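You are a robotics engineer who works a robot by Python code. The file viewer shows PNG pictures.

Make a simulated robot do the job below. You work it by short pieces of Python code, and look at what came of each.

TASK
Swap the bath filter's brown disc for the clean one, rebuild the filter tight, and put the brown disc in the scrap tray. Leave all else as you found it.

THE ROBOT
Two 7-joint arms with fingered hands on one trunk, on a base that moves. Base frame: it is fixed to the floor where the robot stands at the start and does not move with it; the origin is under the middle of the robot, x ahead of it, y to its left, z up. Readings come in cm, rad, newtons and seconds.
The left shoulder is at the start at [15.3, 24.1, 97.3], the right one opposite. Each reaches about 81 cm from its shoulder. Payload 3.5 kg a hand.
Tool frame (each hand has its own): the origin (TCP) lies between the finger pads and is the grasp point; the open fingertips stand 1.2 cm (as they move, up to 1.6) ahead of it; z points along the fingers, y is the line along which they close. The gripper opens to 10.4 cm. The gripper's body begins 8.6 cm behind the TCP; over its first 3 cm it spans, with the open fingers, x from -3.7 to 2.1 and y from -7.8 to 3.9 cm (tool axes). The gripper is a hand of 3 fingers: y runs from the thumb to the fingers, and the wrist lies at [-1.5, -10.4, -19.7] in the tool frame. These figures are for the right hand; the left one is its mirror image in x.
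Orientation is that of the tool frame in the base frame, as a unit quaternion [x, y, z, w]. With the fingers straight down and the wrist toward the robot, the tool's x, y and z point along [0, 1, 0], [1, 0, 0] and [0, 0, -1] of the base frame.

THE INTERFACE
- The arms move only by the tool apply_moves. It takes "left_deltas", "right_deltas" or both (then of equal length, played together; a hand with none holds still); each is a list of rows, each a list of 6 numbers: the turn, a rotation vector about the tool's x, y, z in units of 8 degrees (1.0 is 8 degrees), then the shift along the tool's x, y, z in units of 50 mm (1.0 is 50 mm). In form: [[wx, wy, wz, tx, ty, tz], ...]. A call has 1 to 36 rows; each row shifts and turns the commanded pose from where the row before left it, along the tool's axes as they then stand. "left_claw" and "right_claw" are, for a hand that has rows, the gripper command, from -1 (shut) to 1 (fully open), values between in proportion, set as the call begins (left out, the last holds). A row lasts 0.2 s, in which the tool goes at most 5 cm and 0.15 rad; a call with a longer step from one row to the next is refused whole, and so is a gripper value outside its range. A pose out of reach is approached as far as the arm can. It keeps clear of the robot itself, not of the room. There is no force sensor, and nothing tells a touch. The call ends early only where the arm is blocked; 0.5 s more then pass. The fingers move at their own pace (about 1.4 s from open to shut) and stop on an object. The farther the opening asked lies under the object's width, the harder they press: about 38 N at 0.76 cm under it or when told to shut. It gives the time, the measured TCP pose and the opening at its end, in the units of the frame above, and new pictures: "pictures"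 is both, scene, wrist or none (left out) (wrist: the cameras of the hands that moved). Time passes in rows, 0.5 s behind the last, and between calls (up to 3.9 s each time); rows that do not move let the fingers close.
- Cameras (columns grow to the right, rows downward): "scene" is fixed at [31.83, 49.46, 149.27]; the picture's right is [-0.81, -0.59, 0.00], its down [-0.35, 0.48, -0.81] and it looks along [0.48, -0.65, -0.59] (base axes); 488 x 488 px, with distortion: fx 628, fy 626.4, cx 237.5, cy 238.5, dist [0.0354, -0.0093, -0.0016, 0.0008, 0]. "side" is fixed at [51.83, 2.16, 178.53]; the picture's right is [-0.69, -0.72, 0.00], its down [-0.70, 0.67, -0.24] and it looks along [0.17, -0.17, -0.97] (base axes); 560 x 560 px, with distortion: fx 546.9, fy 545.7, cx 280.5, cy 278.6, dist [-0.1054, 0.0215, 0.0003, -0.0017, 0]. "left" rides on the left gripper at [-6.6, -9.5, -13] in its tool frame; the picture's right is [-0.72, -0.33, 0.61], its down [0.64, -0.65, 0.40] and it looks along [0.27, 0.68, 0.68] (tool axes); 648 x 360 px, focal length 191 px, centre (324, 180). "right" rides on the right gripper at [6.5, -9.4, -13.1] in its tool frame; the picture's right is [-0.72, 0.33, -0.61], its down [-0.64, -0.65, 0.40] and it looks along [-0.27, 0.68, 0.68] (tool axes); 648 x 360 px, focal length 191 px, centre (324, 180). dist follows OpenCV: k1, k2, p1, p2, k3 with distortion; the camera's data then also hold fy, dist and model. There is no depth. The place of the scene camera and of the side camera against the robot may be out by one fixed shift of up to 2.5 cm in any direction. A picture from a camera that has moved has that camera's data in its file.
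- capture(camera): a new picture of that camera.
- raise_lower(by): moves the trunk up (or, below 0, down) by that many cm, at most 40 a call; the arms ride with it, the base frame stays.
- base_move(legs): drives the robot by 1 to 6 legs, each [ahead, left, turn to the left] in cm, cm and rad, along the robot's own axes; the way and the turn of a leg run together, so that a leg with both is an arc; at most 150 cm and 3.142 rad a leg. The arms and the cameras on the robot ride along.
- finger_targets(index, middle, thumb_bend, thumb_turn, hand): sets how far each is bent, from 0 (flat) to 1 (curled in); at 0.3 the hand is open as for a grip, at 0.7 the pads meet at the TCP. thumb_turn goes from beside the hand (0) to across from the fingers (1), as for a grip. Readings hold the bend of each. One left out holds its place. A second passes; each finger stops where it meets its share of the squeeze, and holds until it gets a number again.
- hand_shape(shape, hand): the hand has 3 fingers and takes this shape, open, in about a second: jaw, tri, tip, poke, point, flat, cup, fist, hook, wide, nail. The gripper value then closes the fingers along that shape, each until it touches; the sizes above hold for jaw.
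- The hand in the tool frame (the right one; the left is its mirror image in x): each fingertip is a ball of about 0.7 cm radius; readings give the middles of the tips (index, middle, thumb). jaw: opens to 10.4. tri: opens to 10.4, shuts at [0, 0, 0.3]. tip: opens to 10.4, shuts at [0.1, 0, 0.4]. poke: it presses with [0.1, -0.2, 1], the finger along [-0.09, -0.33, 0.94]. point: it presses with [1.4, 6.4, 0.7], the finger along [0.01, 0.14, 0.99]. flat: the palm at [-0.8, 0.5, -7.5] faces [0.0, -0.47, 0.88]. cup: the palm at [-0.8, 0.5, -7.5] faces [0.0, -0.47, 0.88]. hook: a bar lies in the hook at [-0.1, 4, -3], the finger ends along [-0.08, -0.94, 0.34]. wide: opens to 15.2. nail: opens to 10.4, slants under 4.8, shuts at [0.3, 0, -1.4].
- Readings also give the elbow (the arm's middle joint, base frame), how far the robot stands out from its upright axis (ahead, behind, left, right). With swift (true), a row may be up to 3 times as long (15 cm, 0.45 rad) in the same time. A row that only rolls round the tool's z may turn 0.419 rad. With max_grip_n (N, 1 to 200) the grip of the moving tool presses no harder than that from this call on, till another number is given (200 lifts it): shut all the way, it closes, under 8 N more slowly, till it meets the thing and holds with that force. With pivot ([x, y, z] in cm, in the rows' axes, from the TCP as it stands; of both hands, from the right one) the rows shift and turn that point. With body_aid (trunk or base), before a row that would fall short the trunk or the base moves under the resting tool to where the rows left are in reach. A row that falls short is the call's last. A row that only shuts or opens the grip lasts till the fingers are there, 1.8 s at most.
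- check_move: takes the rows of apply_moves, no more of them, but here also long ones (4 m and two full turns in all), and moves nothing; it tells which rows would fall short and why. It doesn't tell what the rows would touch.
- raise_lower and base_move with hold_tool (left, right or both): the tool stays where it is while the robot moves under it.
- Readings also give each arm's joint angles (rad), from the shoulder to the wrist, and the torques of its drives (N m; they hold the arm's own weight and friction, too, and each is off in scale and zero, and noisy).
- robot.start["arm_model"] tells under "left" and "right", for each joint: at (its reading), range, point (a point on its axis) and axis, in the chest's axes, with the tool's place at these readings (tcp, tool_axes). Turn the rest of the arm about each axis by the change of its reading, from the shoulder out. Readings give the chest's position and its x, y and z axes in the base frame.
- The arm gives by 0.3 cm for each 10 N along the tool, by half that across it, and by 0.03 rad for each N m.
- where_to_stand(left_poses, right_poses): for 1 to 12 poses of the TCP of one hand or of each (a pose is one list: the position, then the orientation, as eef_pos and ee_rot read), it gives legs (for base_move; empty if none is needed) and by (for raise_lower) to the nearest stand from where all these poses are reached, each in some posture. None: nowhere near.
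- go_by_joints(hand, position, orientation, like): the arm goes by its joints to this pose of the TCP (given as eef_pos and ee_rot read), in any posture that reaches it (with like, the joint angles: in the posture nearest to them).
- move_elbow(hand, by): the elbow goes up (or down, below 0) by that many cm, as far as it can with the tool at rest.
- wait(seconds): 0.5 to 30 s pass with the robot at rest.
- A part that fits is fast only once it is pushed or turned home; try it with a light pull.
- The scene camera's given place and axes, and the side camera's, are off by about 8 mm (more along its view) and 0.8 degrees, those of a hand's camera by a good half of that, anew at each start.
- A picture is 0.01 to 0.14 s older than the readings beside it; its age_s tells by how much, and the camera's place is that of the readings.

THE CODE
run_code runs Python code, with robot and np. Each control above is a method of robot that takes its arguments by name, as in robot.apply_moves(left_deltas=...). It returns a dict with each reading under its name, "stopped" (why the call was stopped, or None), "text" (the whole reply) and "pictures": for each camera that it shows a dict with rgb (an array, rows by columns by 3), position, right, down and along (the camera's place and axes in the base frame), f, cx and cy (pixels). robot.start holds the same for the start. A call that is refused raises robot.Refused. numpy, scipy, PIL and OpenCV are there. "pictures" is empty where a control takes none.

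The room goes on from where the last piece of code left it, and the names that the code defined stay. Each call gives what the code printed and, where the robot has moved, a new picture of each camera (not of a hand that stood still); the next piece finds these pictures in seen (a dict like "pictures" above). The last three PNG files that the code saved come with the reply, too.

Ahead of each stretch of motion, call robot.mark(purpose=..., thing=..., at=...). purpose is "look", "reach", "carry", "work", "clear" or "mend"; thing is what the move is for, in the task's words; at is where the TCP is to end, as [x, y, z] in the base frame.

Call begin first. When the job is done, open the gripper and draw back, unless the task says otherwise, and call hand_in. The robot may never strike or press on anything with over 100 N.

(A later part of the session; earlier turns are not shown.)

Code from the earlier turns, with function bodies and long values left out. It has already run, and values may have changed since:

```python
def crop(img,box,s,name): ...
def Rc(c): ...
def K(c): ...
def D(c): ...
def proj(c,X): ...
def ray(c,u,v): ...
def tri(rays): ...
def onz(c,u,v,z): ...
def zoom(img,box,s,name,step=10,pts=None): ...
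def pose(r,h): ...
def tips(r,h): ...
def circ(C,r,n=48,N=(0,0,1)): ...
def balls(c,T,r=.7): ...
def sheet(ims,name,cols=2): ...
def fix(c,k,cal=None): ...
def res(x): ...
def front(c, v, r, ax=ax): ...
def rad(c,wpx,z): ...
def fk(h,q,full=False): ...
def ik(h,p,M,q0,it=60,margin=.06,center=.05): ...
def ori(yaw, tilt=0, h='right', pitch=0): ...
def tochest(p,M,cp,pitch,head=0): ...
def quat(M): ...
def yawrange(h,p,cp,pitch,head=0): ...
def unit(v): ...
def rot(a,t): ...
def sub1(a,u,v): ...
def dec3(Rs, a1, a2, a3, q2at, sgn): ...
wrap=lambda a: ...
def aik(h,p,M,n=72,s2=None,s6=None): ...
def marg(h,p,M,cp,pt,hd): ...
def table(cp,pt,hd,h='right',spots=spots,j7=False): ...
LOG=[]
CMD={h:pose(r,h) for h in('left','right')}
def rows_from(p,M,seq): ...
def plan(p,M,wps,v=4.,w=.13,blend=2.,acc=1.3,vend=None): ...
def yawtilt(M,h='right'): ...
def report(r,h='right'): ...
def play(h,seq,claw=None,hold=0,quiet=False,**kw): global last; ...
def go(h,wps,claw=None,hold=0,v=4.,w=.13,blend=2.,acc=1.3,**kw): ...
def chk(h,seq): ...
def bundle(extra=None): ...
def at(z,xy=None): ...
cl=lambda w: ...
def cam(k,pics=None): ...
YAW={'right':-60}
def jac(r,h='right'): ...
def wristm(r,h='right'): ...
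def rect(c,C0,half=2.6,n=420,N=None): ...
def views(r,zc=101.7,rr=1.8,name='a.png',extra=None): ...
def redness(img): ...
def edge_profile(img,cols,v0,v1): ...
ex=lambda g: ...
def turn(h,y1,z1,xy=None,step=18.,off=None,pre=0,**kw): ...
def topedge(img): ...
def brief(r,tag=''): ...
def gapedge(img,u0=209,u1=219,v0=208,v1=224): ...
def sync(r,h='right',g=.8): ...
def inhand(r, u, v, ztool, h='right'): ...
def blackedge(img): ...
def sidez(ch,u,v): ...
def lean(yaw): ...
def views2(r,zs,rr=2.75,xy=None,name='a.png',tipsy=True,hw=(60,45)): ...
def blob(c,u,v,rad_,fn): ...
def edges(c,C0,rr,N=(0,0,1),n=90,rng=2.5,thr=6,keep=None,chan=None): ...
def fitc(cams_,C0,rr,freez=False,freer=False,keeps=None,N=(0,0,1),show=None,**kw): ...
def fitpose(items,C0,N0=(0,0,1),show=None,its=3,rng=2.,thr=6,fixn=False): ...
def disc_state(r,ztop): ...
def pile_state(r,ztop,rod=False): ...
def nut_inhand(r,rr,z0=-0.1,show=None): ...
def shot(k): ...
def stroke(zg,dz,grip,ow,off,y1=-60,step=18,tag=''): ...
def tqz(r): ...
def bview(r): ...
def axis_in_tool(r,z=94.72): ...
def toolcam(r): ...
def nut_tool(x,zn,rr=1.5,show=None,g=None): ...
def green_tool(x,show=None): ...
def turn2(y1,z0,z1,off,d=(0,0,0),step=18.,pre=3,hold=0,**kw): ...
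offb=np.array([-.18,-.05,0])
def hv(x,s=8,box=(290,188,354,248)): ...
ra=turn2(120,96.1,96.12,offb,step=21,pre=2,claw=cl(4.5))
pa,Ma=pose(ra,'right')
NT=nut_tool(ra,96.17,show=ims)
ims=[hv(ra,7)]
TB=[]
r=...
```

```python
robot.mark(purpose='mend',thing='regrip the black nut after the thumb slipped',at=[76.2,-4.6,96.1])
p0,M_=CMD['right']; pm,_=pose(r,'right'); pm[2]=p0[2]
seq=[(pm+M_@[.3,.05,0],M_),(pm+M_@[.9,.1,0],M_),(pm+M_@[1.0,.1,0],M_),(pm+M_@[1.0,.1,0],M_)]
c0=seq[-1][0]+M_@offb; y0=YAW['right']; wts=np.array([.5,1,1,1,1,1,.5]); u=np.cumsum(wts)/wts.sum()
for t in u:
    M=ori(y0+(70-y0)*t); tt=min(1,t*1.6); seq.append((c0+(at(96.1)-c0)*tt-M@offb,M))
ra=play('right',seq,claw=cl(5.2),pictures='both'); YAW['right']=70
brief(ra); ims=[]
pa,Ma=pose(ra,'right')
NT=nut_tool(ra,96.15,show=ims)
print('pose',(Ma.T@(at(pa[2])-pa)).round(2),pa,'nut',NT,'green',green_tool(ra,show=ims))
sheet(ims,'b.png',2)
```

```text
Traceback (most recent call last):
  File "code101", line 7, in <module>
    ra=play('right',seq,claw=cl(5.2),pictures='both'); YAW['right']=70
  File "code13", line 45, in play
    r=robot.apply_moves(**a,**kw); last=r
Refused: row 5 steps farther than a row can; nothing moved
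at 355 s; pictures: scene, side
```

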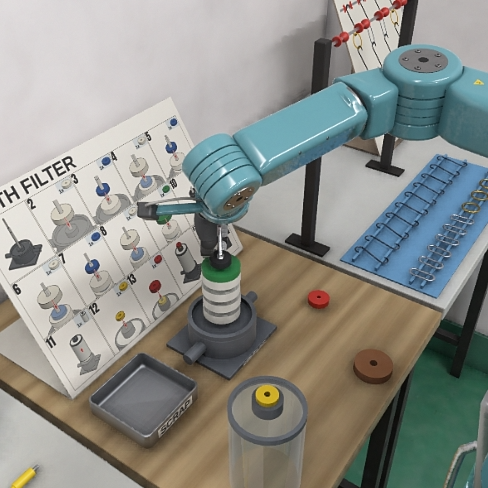

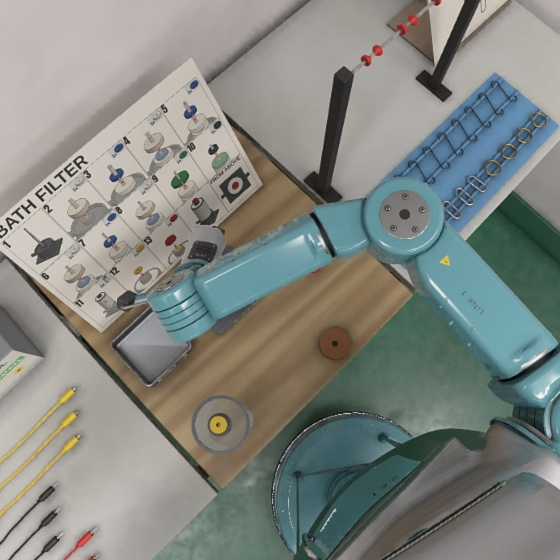

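```python
p0,M_=CMD['right']; pm,_=pose(r,'right'); pm[2]=p0[2]
pe=pm+M_@[.95,.1,0]; pc=at(96.1)-M_@offb
seq=[(pm+M_@[.3,.05,0],M_),(pm+M_@[.85,.1,0],M_),(pe,M_),(pe,M_),(pe+(pc-pe)*.35,M_),(pe+(pc-pe)*.8,M_),(pc,M_)]
y0=YAW['right']; wts=np.array([.5,1,1,1,1,1,.5]); u=np.cumsum(wts)/wts.sum()
for t in u:
    M=ori(y0+(70-y0)*t); seq.append((at(96.1)-M@offb,M))
ra=play('right',seq,claw=cl(5.2),pictures='both'); YAW['right']=70
brief(ra); ims=[]
pa,Ma=pose(ra,'right')
NT=nut_tool(ra,96.15,show=ims)
print('pose',(Ma.T@(at(pa[2])-pa)).round(2),pa,'nut',NT,'green',green_tool(ra,show=ims))
sheet(ims,'b.png',2)
```

```text
t 358.6 stop None pos [76.14 -4.44 96.1 ] ytp (np.float64(69.96), np.float64(0.1), np.float64(0.56)) err [-0.   0.1  0. ] [ 0.56 -0.1  -0.04] w 5.22
  tips [[0.61, 3.33, 0.4], [-1.09, 3.26, 0.41], [-0.02, -3.45, 0.34]] bend [0.5, 0.5, 0.51, 1.0]
  q [1.73, 0.62, -1.609, 1.531, 1.812, -0.918, -0.394] tq [13.57, -0.52, 6.08, 0.84, 0.14, 0.55, 0.14] el [54.71, -35.25, 116.54] chest [26.44, 4.02, 117.14]
 t 358.6 z 96.1 err [-0.   0.1  0. ] yaw 69.96 w 5.22 m [-0.53 -0.03  0.2 ] tq1 13.57 [[0.61, 3.33, 0.4], [-1.09, 3.26, 0.41], [-0.02, -3.45, 0.34]]
pose [-0.22 -0.15 -0.  ] [76.14 -4.44 96.1 ] nut (array([-0.196, -0.053, -0.05 ]), 1.5, 33, 42) green (array([-0.237, -0.171,  1.38 ]), 2.78, 23, 28)
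at 359 s; pictures: scene, right, side, b.png
```

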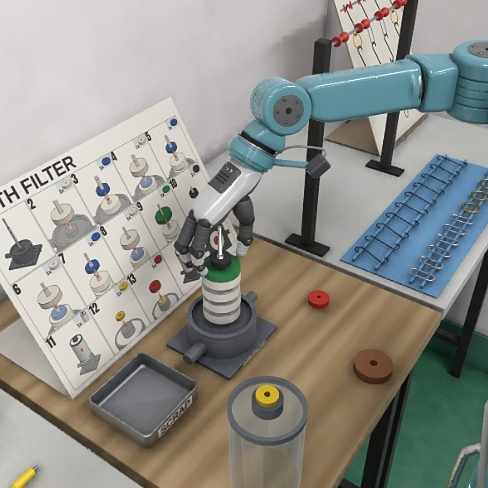

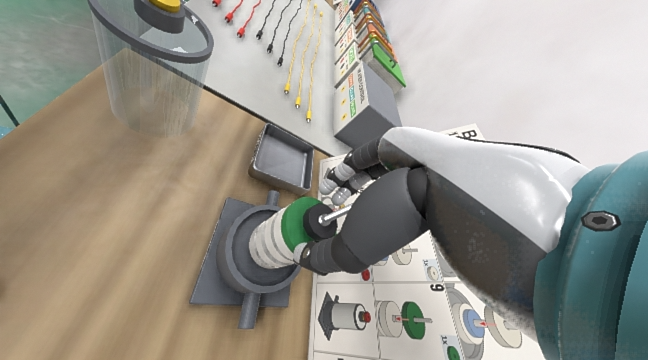

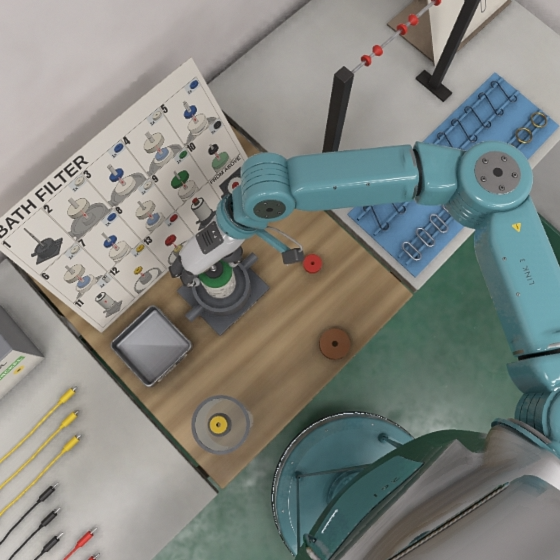

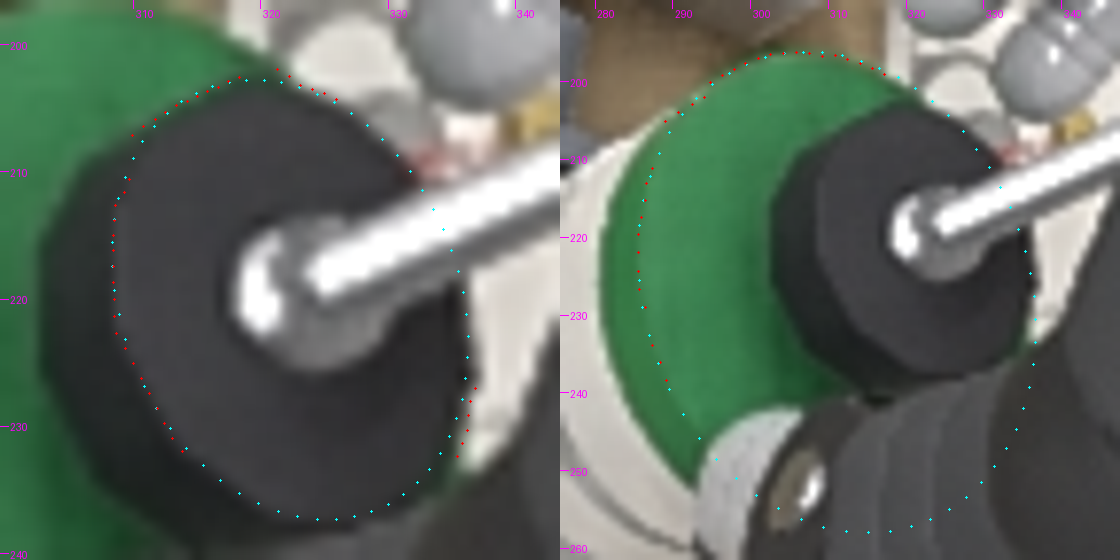

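```python
robot.mark(purpose='work',thing='tighten the black nut',at=[76.3,-4.6,96.1])
offt=np.array([-0.03,-0.05,0])
ims=[hv(ra,7)]; TB=[]
r=turn2(56,96.08,96.08,offt,step=7,pre=5,claw=-1,max_grip_n=200); TB.append(r)
brief(r); print('tqz',tqz(r),r['right_bend']); ims.append(hv(r,7))
sheet(ims,'a.png',3)
```

```text
t 360.7 z 95.93 err [-0.5   0.12 -0.15] yaw 56.28 w 1.72 m [-1.16 -1.37  1.03] tq1 15.32 [[0.76, 1.5, 0.27], [-1.24, 1.95, 0.4], [-0.74, -1.89, 0.21]]
tqz 0.31 [0.65, 0.61, 0.62, 1.0]
at 361 s; pictures: scene, right, side, a.png
```

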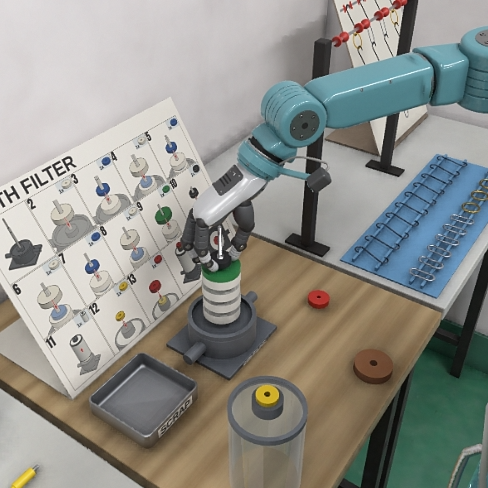

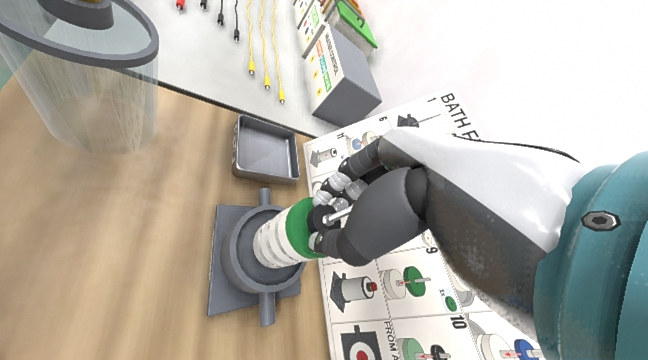

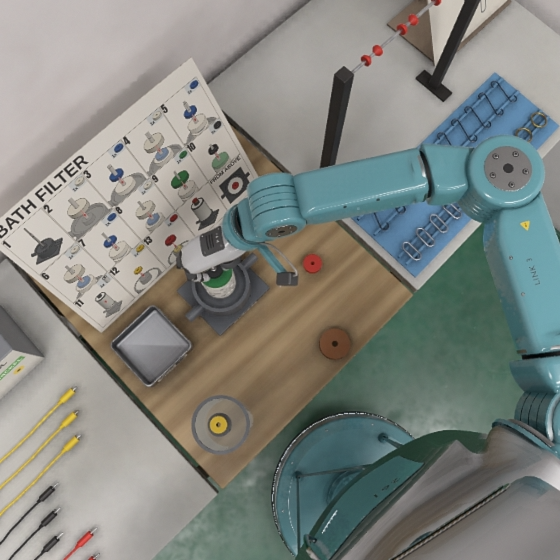

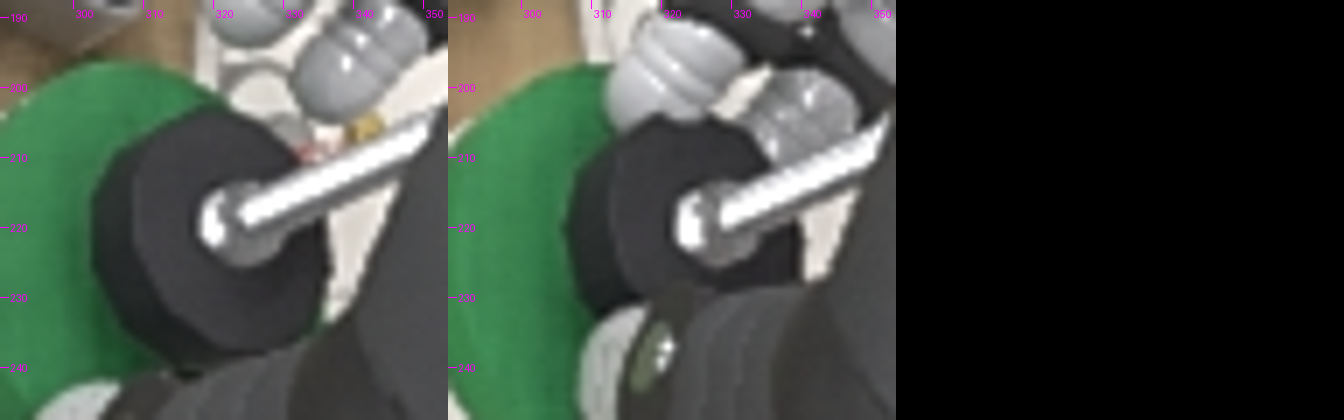

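```python
from scipy.ndimage import map_coordinates
def rimprofile(x,ztop,rr,dz,a0,a1,chan,c0=(-.25,-.05)):
    """radius of the outline against tool angle, on the plane dz under the top"""
    c=toolcam(x); img=c['rgb'].astype(float); g=chan(img); zt=pose(x,'right')[0][2]*0+ztop+dz
    cen=np.array([c0[0],c0[1]],float); A=np.radians(np.arange(a0,a1,1.5))
    for it in range(3):
        rs=np.linspace(rr-.3,rr+.3,41); out=[]
        for a in A:
            P=np.c_[cen[0]+rs*np.cos(a),cen[1]+rs*np.sin(a),np.full(len(rs),zt)]; uv=proj(c,P)
            v=map_coordinates(g,[uv[:,1],uv[:,0]],order=3); lo=v[:8].mean(); hi=v[-8:].mean(); t=(v-lo)/(hi-lo+1e-9)
            k=np.where((t[:-1]<.5)&(t[1:]>=.5))[0]
            if len(k)==0 or abs(hi-lo)<12: out.append(np.nan); continue
            k=k[np.argmin(abs(k-20))]; out.append(rs[k]+(rs[1]-rs[0])*(.5-t[k])/(t[k+1]-t[k]))
        out=np.array(out); ok=~np.isnan(out)
        s=np.linalg.lstsq(np.c_[np.cos(A),np.sin(A)][ok],(out-rr)[ok],rcond=None)[0]; cen+=s
    return A,out,cen
def phase(x,n=12,rr=1.48,dz=.9,a0=-50,a1=55,chan=lambda im:im[...,1],c0=(-.25,-.05),ztop=-.08):
    A,o,cen=rimprofile(x,ztop,rr,dz,a0,a1,chan,c0); ok=~np.isnan(o)
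    X=np.c_[np.ones(len(A)),np.cos(A),np.sin(A),np.cos(2*A),np.cos(n*A),np.sin(n*A)]
    s=np.linalg.lstsq(X[ok],o[ok],rcond=None)[0]; ph=np.degrees(np.arctan2(s[-1],s[-2]))/n; yaw=yawtilt(pose(x,'right')[1])[0]
    return dict(amp=round(float(np.hypot(s[-1],s[-2])),3),tool=round(float(ph%(360/n)),1),cw=round(float((ph-yaw)%(360/n)),1),yaw=float(yaw),cen=cen.round(2),n=int(ok.sum()))
for n in (10,12,14,16): print(n,phase(ra,n))
for h,c,x in LOG[-14:]:
    if 'right' in x['pictures']:
        try: print(x['clock'],x['right_width'],phase(x))
        except Exception as e: print(x['clock'],e)
```

```text
10 {'amp': 0.016, 'tool': 16.0, 'cw': 18.0, 'yaw': 69.96, 'cen': array([-0.15, -0.06]), 'n': 70}
12 {'amp': 0.013, 'tool': 14.9, 'cw': 4.9, 'yaw': 69.96, 'cen': array([-0.15, -0.06]), 'n': 70}
14 {'amp': 0.007, 'tool': 12.7, 'cw': 19.8, 'yaw': 69.96, 'cen': array([-0.15, -0.06]), 'n': 70}
16 {'amp': 0.005, 'tool': 9.0, 'cw': 6.5, 'yaw': 69.96, 'cen': array([-0.15, -0.06]), 'n': 70}
332.6 2.22 {'amp': 0.106, 'tool': 27.4, 'cw': 27.6, 'yaw': -60.2, 'cen': array([-0.32,  0.12]), 'n': 39}
335.4 4.53 {'amp': 0.017, 'tool': 27.4, 'cw': 27.5, 'yaw': 119.91, 'cen': array([-0.2 , -0.07]), 'n': 70}
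338.1 1.98 {'amp': 0.02, 'tool': 22.1, 'cw': 7.4, 'yaw': 74.71, 'cen': array([-0.16,  0.12]), 'n': 70}
339.5 1.94 {'amp': 0.026, 'tool': 21.6, 'cw': 21.8, 'yaw': 29.84, 'cen': array([-0.16,  0.09]), 'n': 70}
341.3 1.93 {'amp': 0.018, 'tool': 24.5, 'cw': 9.4, 'yaw': -14.95, 'cen': array([-0.19,  0.05]), 'n': 70}
342.7 1.92 {'amp': 0.044, 'tool': 28.4, 'cw': 28.5, 'yaw': -60.09, 'cen': array([-0.24,  0.03]), 'n': 54}
347.5 4.68 {'amp': 0.02, 'tool': 25.1, 'cw': 25.2, 'yaw': 119.91, 'cen': array([-0.03,  0.04]), 'n': 70}
349.5 2.47 {'amp': 0.017, 'tool': 22.4, 'cw': 27.4, 'yaw': 84.96, 'cen': array([-0.25,  0.15]), 'n': 70}
351.1 2.13 {'amp': 0.023, 'tool': 23.7, 'cw': 3.8, 'yaw': 49.87, 'cen': array([-0.32,  0.07]), 'n': 70}
352.4 2.16 {'amp': 0.021, 'tool': 24.8, 'cw': 9.8, 'yaw': 14.95, 'cen': array([-0.33,  0.03]), 'n': 70}
353.7 2.1 {'amp': 0.028, 'tool': 16.3, 'cw': 6.1, 'yaw': -19.79, 'cen': array([-0.47,  0.07]), 'n': 70}
355.2 1.73 {'amp': 0.044, 'tool': 14.2, 'cw': 9.3, 'yaw': -55.09, 'cen': array([-0.25, -0.26]), 'n': 62}
358.6 5.22 {'amp': 0.013, 'tool': 14.9, 'cw': 4.9, 'yaw': 69.96, 'cen': array([-0.15, -0.06]), 'n': 70}
360.7 1.72 {'amp': 0.027, 'tool': 1.7, 'cw': 5.5, 'yaw': 56.28, 'cen': array([-0.47,  0.21]), 'n': 70}
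at 361 s; pictures: none, as the robot has not moved
```

```python
r=turn2(50,96.08,96.08,np.array([0.1,-0.05,0]),step=3,pre=0); TB.append(r)
brief(r); print('tqz',tqz(r),r['right_bend'],phase(r)); ims.append(hv(r,7))
sheet(ims,'a.png',3)
# housing on the bench, from the fixed cameras
r['pictures'].update(robot.capture(camera='side')['pictures'])
cn,cs=cam('scene',r['pictures']),cam('side',r['pictures']); ims2=[]
X=np.array([57.55,11.05,95.5]); un,vn=proj(cn,X)[0]; us,vs=proj(cs,X)[0]
print('washer',fitc([cn,cs],X,1.3,freez=True,keeps=[lambda u,v:v<vn,lambda u,v:v<vs+2],show=ims2))
sheet(ims2,'b.png',2)
zoom(cn['rgb'],(215,365,320,488),7,'c.png')
```

```text
t 361.9 z 96.04 err [-0.16  0.89 -0.04] yaw 50.63 w 1.0 m [ 2.24 -2.11  1.17] tq1 15.05 [[0.45, 0.83, 0.18], [-1.11, 1.27, 0.34], [1.25, 1.21, -0.84]]
tqz 0.06 [0.71, 0.67, 0.75, 0.97] {'amp': 0.067, 'tool': 13.7, 'cw': 23.1, 'yaw': 50.63, 'cen': array([-0.35, -0.05]), 'n': 65}
washer (array([57.701, 11.142, 95.645]), 1.3, 91, 97)
at 364 s; pictures: scene, right, side, a.png, b.png, c.png
```

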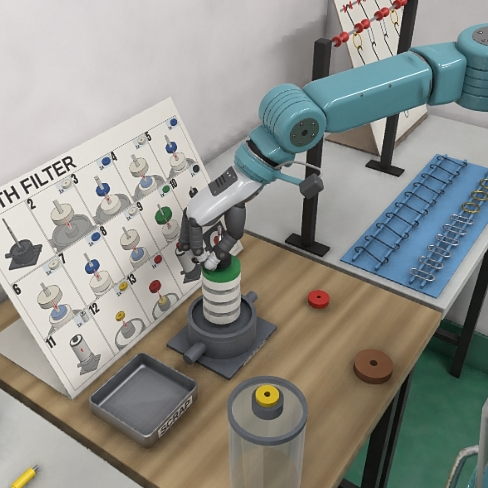

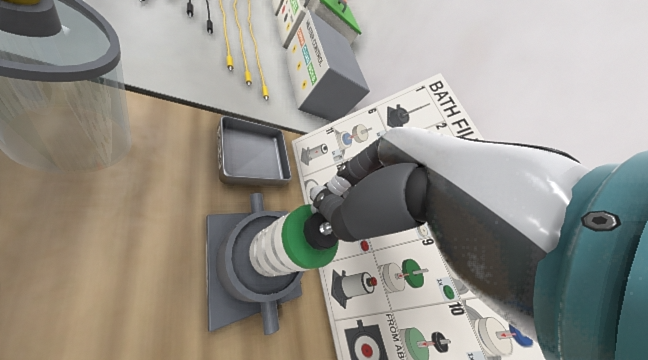

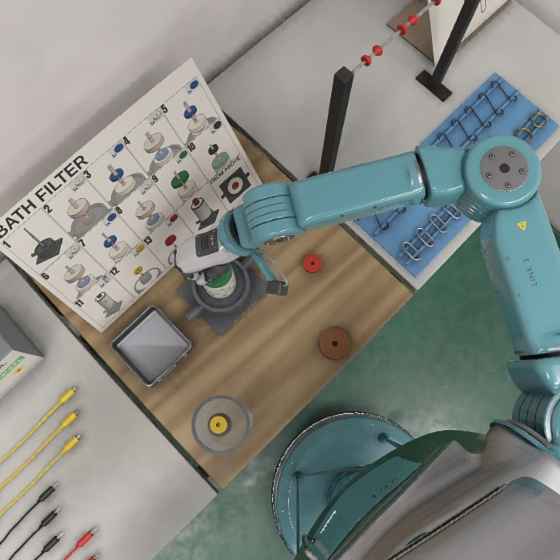

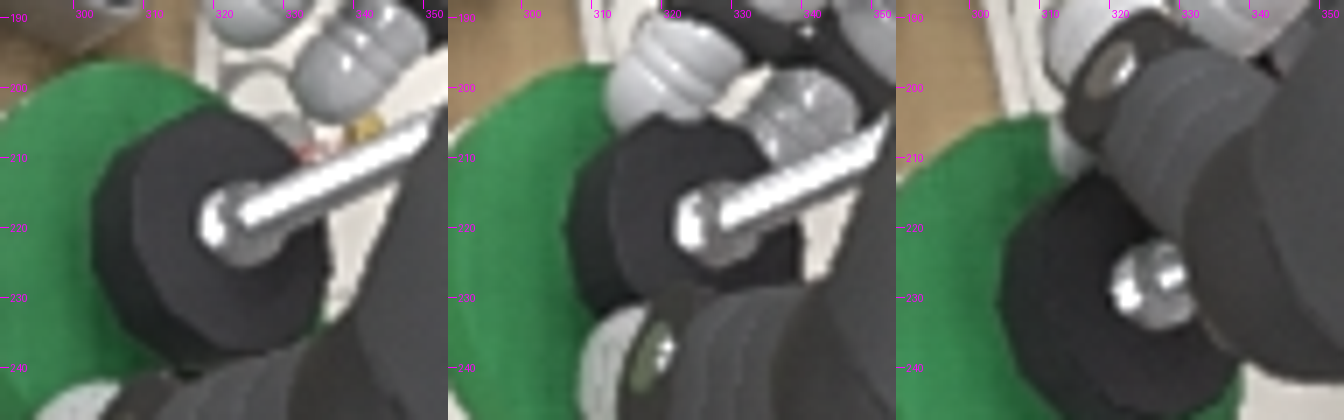

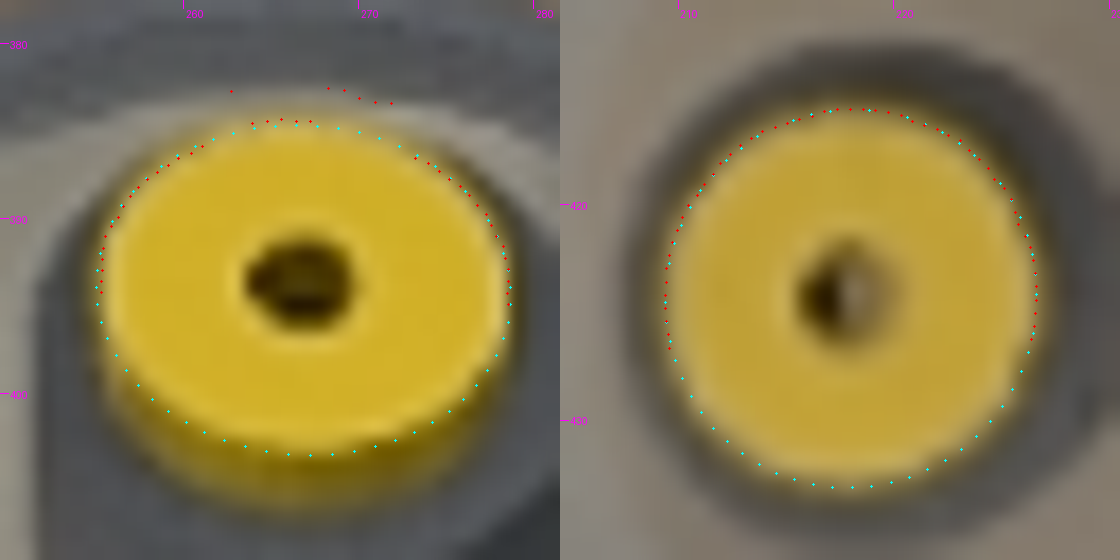

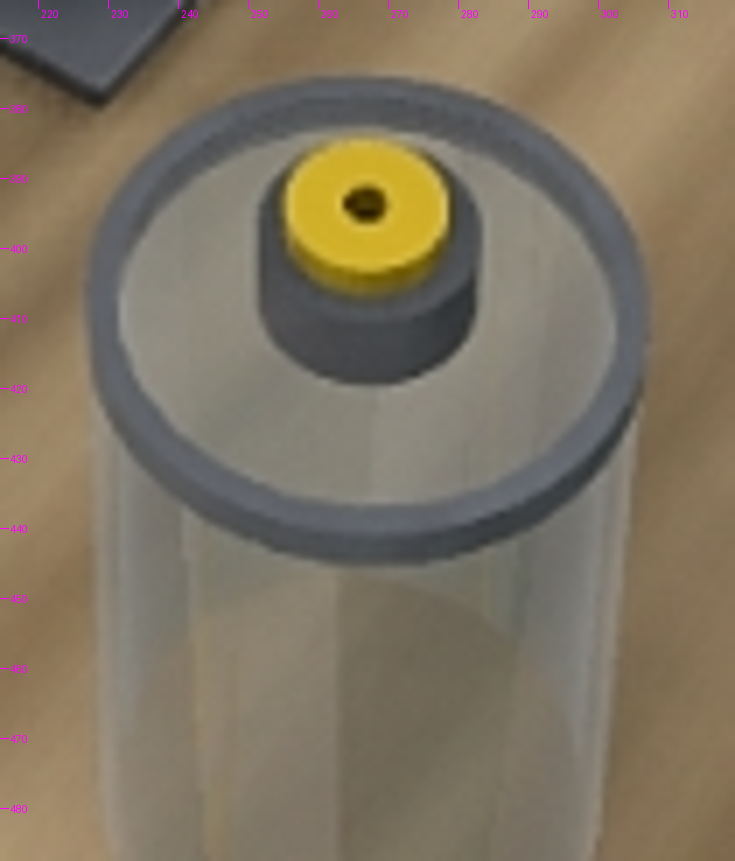

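```python
robot.mark(purpose='clear',thing='black nut',at=[76.0,-3.8,98.2])
p0,M_=CMD['right']; pm,_=pose(r,'right'); pm[2]=p0[2]
seq=[(pm+M_@np.array(d_),M_) for d_ in ([.35,.2,-.15],[.75,.3,-.6],[.85,.25,-1.2],[.8,.1,-1.7],[.6,0,-2.0])]
ra=play('right',seq,claw=cl(5.2),pictures='both')
brief(ra)
pa,Ma=pose(ra,'right'); nt=Ma.T@(at(96.15)-pa); print(nt)
print(phase(ra,c0=nt[:2],ztop=nt[2]))
hv(ra,10,(280,190,360,265)).save('a.png')
```

```text
t 365.3 stop None pos [75.74 -3.26 97.95] ytp (np.float64(50.01), np.float64(0.44), np.float64(0.21)) err [-0.04  0.14 -0.13] [0.44 0.21 0.01] w 5.18
  tips [[0.6, 3.26, 0.46], [-1.08, 3.41, 0.41], [0.04, -3.37, 0.3]] bend [0.5, 0.5, 0.5, 1.0]
  q [1.852, 0.625, -1.71, 1.703, 1.511, -0.857, 0.26] tq [13.68, -0.25, 6.72, -0.1, 0.03, 0.45, 0.03] el [54.57, -35.54, 119.7] chest [26.41, 4.02, 117.14]
 t 365.3 z 97.95 err [-0.04  0.14 -0.13] yaw 50.01 w 5.18 m [-0.43  0.12 -0.05] tq1 13.68 [[0.6, 3.26, 0.46], [-1.08, 3.41, 0.41], [0.04, -3.37, 0.3]]
[-1.33357228 -0.71632568  1.78724375]
{'amp': 0.02, 'tool': 24.0, 'cw': 4.0, 'yaw': 50.01, 'cen': array([-1.16, -0.6 ]), 'n': 70}
at 365 s; pictures: scene, right, side, a.png
```

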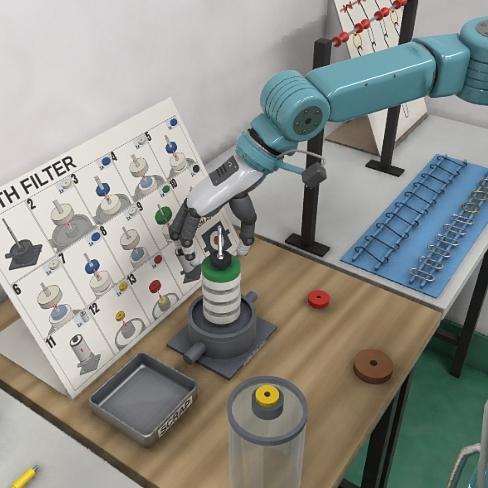

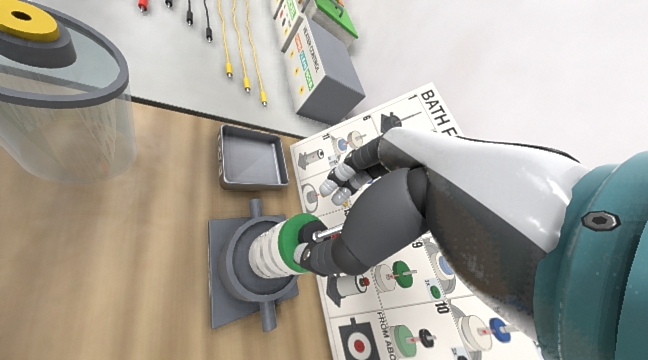

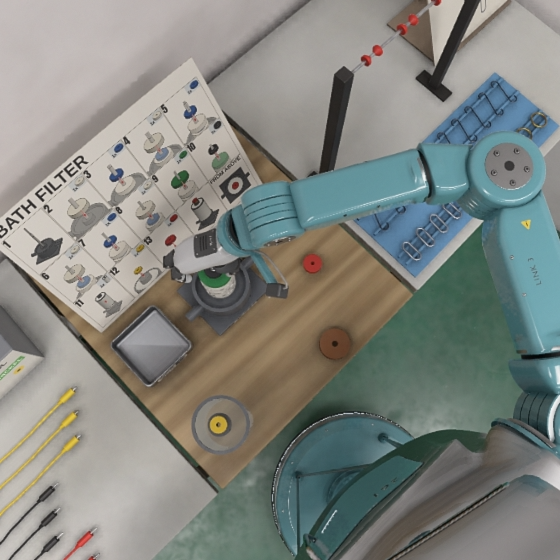

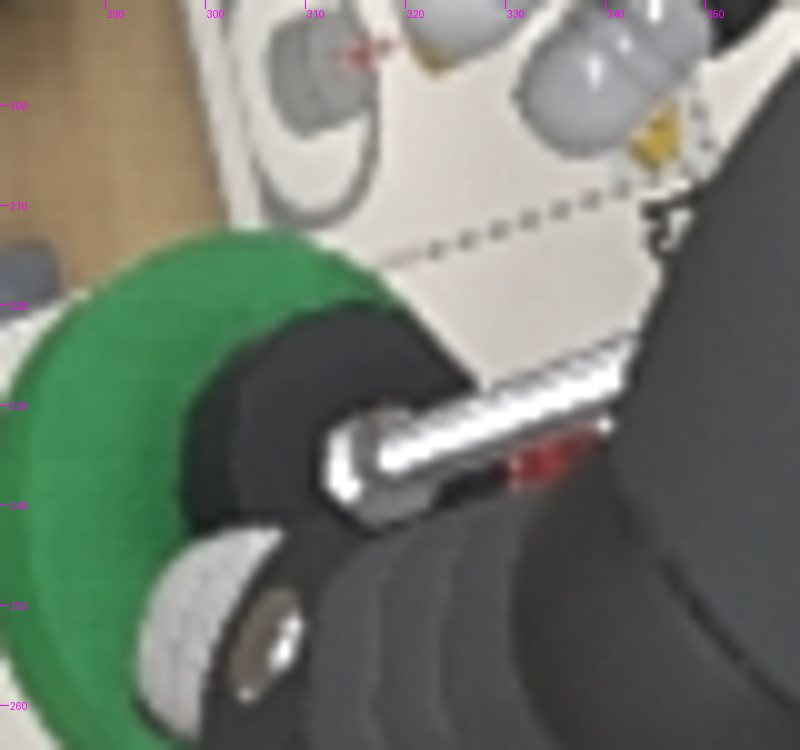

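```python
for k in ('scene','side'): ra['pictures'].update(robot.capture(camera=k)['pictures'])
cn,cs=cam('scene',ra['pictures']),cam('side',ra['pictures']); ims2=[]
X=np.array([57.7,11.14,95.64]); un,vn=proj(cn,X)[0]; us,vs=proj(cs,X)[0]
print('washer',fitc([cn,cs],X,1.3,freez=True,freer=True,keeps=[lambda u,v:(v<vn and abs(u-un)>5),lambda u,v:v<vs+2],show=ims2))
print('hole',fitc([cn,cs],X,.35,freez=True,freer=True,rng=1.5))
X=np.array([57.7,11.14,93.55])
print('hub bottom',fitc([cn,cs],X,1.8,freez=True,freer=True,keeps=[lambda u,v:v>vn+18,lambda u,v:u>us+4],show=ims2))
X=np.array([57.7,11.14,95.0])
print('hub top',fitc([cn,cs],X,1.8,freez=True,freer=True,keeps=[lambda u,v:v<vn+4 and abs(u-un)>9,lambda u,v:u<us-2],show=ims2))
sheet(ims2,'b.png',3)
```

```text
washer (array([57.701, 11.142, 95.623]), 1.301, 83, 83)
hole (array([57.722, 11.14 , 95.664]), 0.335, 180, 180)
hub bottom (array([57.647, 11.136, 93.525]), 1.77, 73, 73)
hub top (array([57.623, 11.074, 94.711]), 1.817, 18, 33)
at 365 s; pictures: b.png
```

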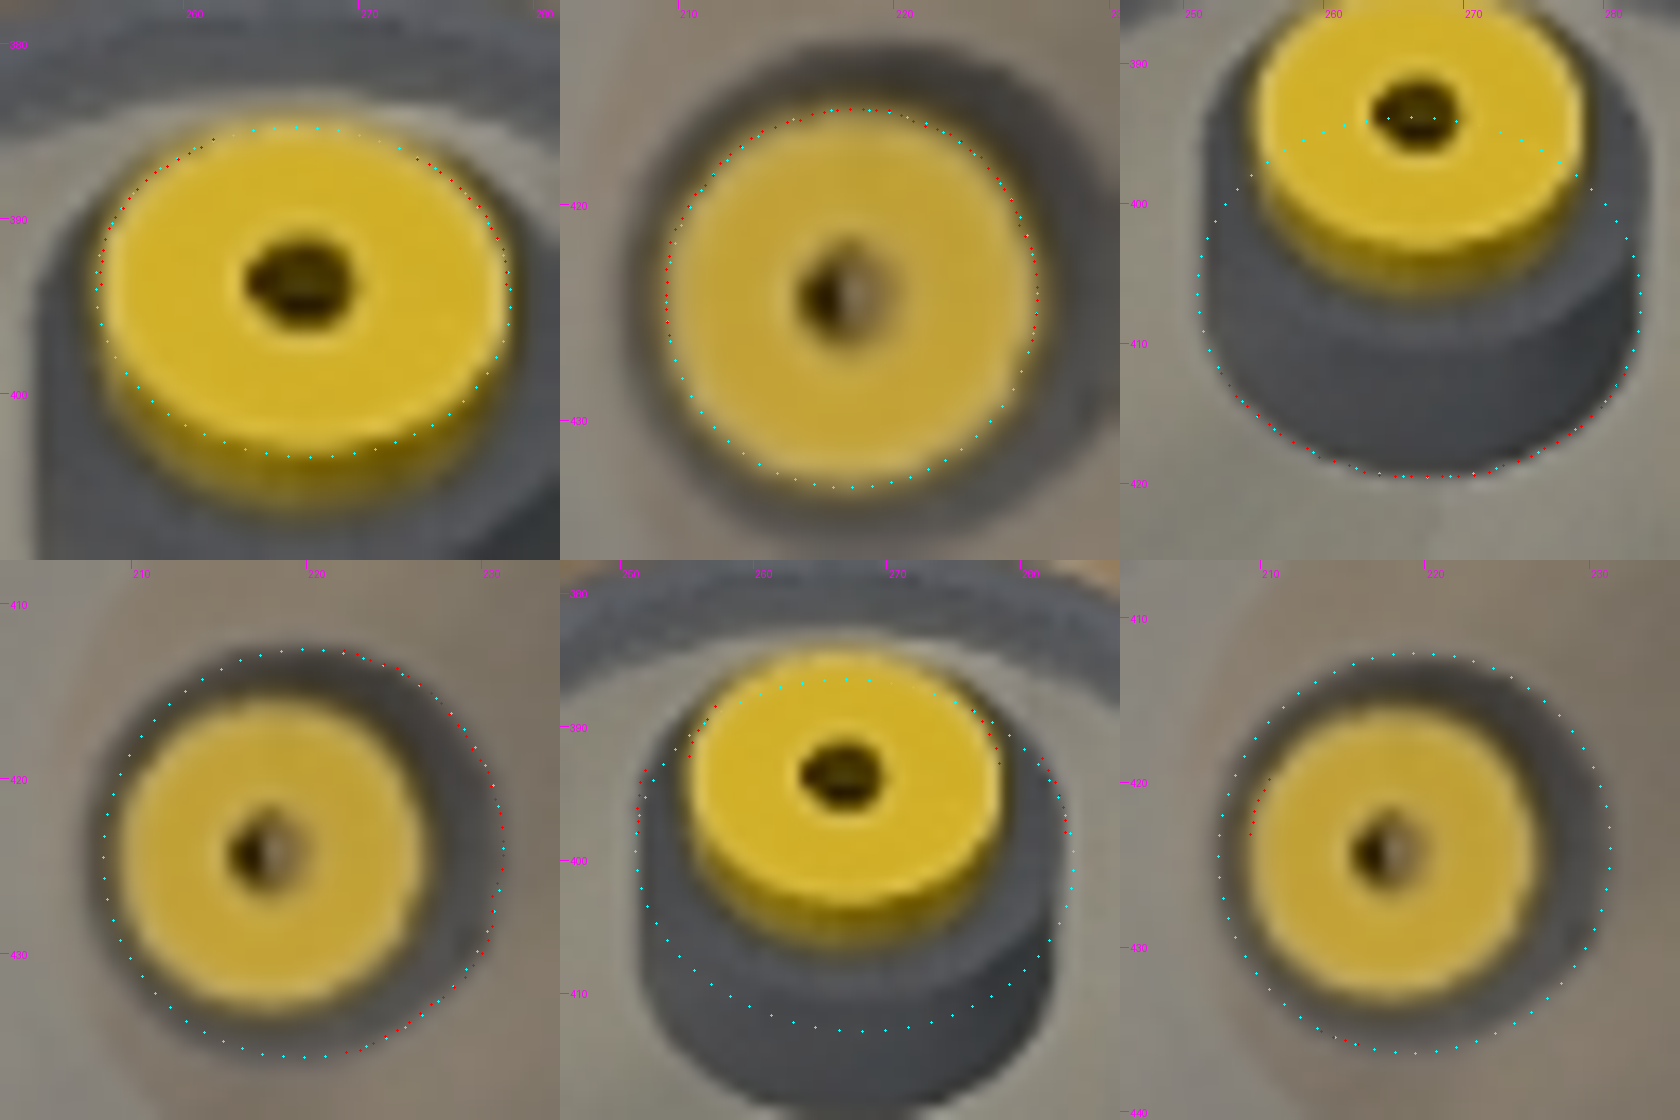

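```python
sync(ra,g=.5)
p0,M_=CMD['right']; Mh=ori(65); offh=np.array([-.15,-.08,0]); ph=np.array([57.66,11.14,94.85])-Mh@offh
robot.mark(purpose='reach',thing='filter housing, by its hub',at=[float(x) for x in ph])
seq=plan(p0,M_,[(np.r_[p0[:2],105.0],None,2.8),(np.r_[ph[:2],102],Mh),(ph,None,1.6)],v=4.,blend=2.2)
chk('right',seq)
for p,M in seq: print(p.round(1),np.round(yawtilt(M),0))
r=play('right',seq,pictures='both')
r['pictures'].update(robot.capture(camera='side')['pictures'])
views2(r,[95.0],rr=1.8,xy=[57.66,11.14])
c=toolcam(r); ims=[]
W=fitc([c],[-.15,-.08,-.78],1.3,show=ims,keeps=[lambda u,v:v<235],rng=3.); print(W)
sheet(ims,'b.png',1)
```

```text
15 every row is in reach
right fingertips at the last pose, as now bent (base frame): [[58.4, 14.5, 94.6], [60.0, 13.9, 94.6], [56.1, 8.2, 94.7]]
[75.8 -3.3 99. ] [50.  0.  0.]
[ 75.8  -3.3 101.2] [50.  0.  0.]
[ 75.6  -3.2 103.8] [50.  0.  0.]
[ 74.2  -2.1 104.7] [51.  0.  0.]
[ 71.2   0.3 104.2] [54.  0.  0.]
[ 68.1   2.8 103.7] [56.  0.  0.]
[ 65.    5.3 103.2] [59.  0.  0.]
[ 62.    7.7 102.7] [61.  0.  0.]
[ 59.3   9.9 102.3] [64.  0.  0.]
[ 58.   10.9 101.5] [65.  0.  0.]
[ 57.6  11.3 100.4] [65.  0.  0.]
[57.6 11.3 98.8] [65.  0.  0.]
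[57.6 11.3 97.2] [65.  0.  0.]
[57.6 11.3 95.6] [65.  0.  0.]
[57.6 11.3 94.8] [65.  0.  0.]
t 368.7 stop None pos [57.51 11.28 94.93] ytp (np.float64(65.18), np.float64(-0.09), np.float64(0.14)) err [-0.05  0.    0.08] [ 0.09 -0.14  0.18] w 5.18
  tips [[0.6, 3.26, 0.46], [-1.08, 3.28, 0.41], [0.04, -3.37, 0.3]] bend [0.5, 0.5, 0.5, 1.0]
  q [1.869, 0.291, -1.775, 2.108, 1.103, -0.892, 0.89] tq [10.97, -0.29, 5.85, 0.11, -0.36, 0.39, 0.1] el [58.03, -26.02, 120.29] chest [26.5, 3.82, 117.1]
(array([-0.079, -0.053, -0.78 ]), 1.3, 67, 85)
at 369 s; pictures: scene, right, side, a.png, b.png
```

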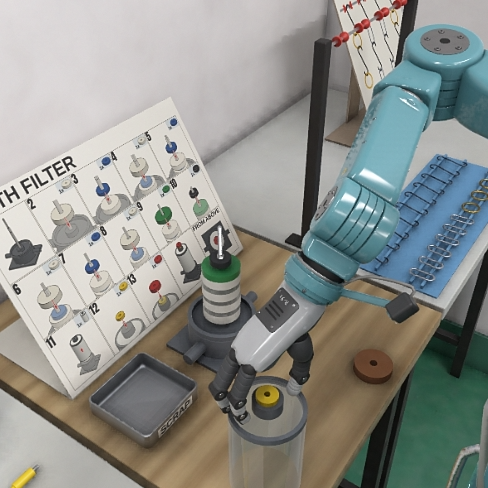

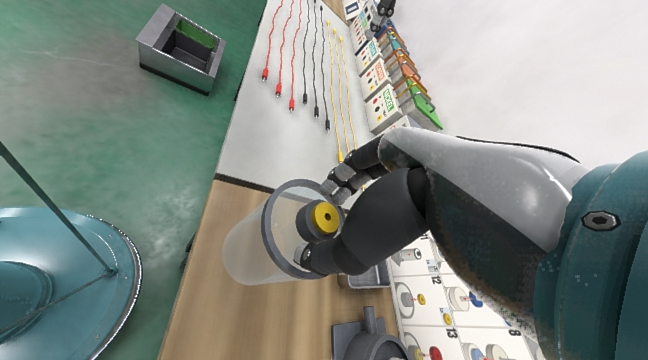

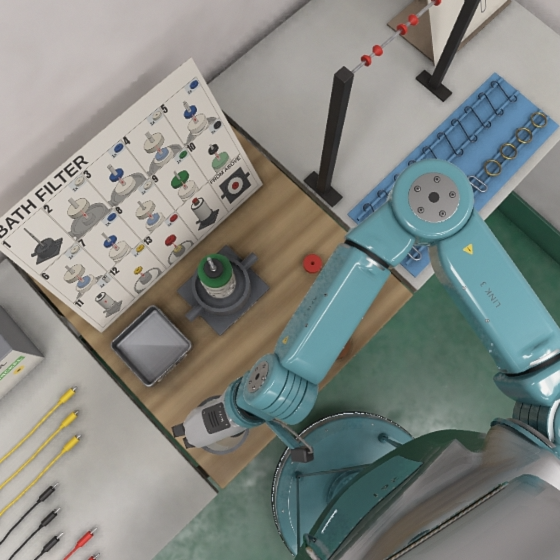

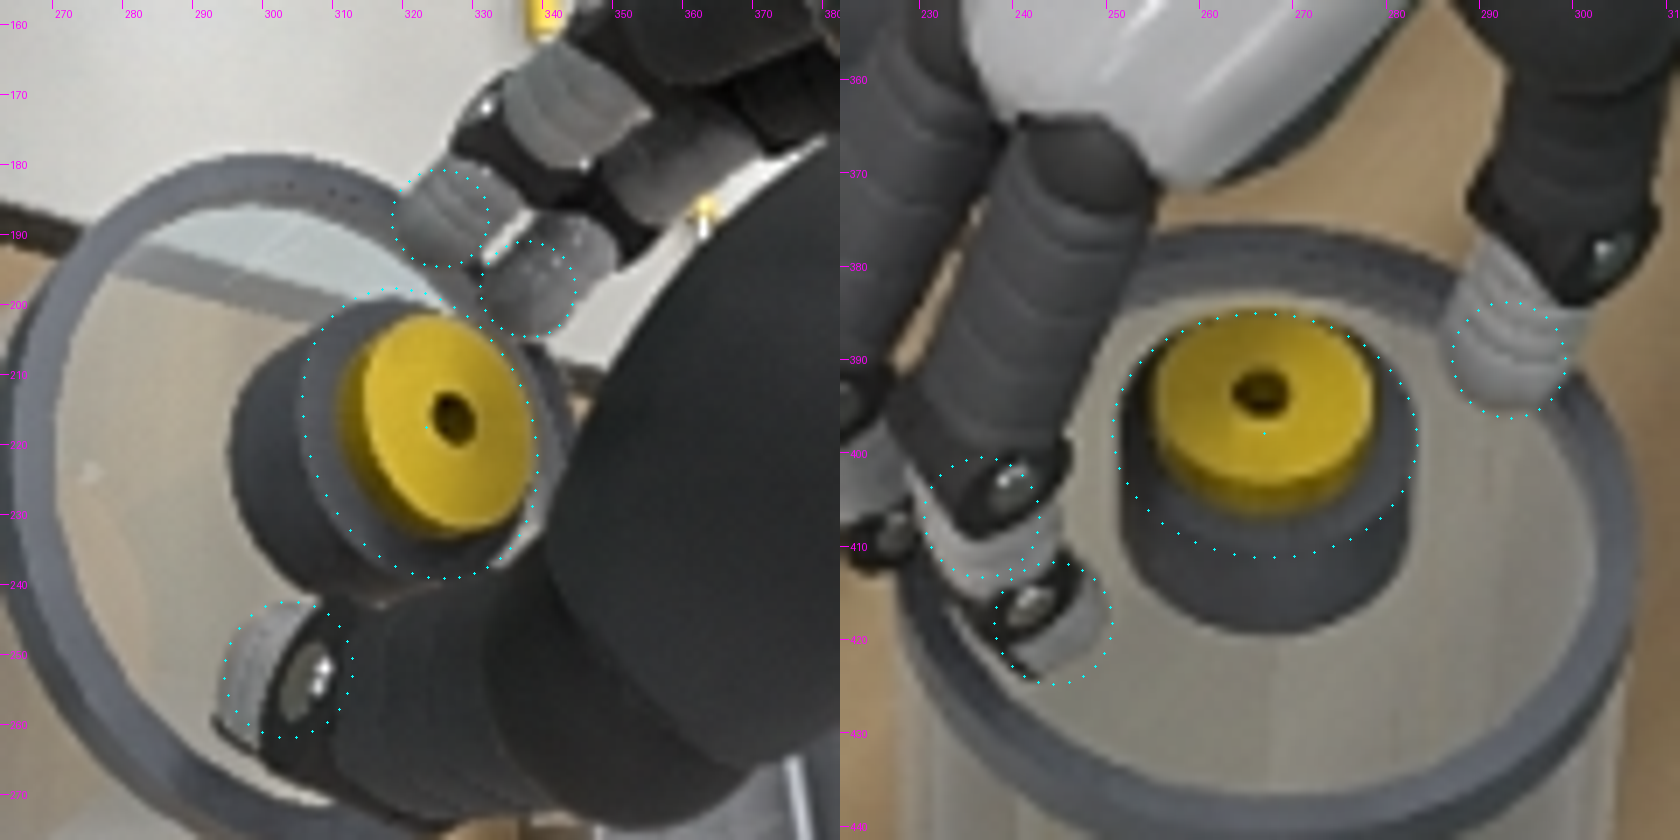

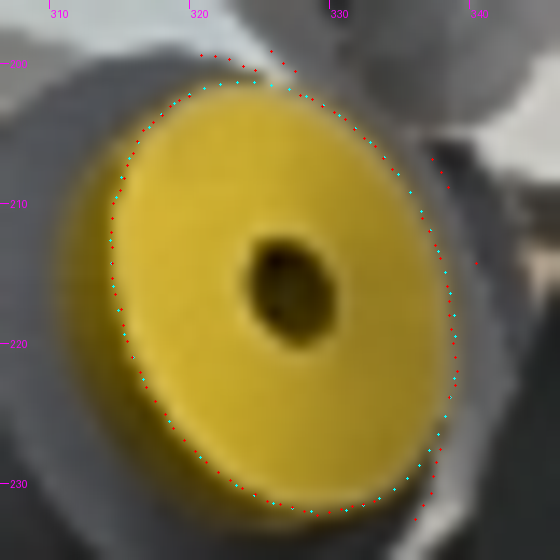

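```python
p0,M_=CMD['right']
r=play('right',[(p0+[0,0,-0.03],M_)],claw=-1,hold=4,max_grip_n=20,pictures='both')
c=toolcam(r); ims=[]
W=fitc([c],[-.15,-.08,-.78],1.3,show=ims,keeps=[lambda u,v:v<228],rng=3.); print(W)
cn=cam('scene',r['pictures'])
sheet([zoom(c['rgb'],(215,165,365,295),5.5,None),zoom(cn['rgb'],(215,355,320,488),5.5,None,pts=proj(cn,circ([57.7,11.14,95.62],1.3)))],'a.png',2)
```

```text
t 370.7 stop None pos [57.49 11.28 94.96] ytp (np.float64(65.18), np.float64(-0.09), np.float64(0.14)) err [-0.07  0.    0.14] [ 0.09 -0.14  0.18] w 2.72
  tips [[0.56, 1.96, 0.39], [-1.16, 2.03, 0.41], [0.01, -2.16, 0.32]] bend [0.6, 0.61, 0.58, 1.0]
  q [1.869, 0.291, -1.773, 2.11, 1.103, -0.892, 0.89] tq [11.08, 0.44, 6.13, 0.2, -0.38, 0.36, 0.07] el [57.95, -25.82, 120.34] chest [26.49, 3.81, 117.1]
(array([-0.098,  0.027, -0.78 ]), 1.3, 55, 66)
at 371 s; pictures: scene, right, side, a.png
```

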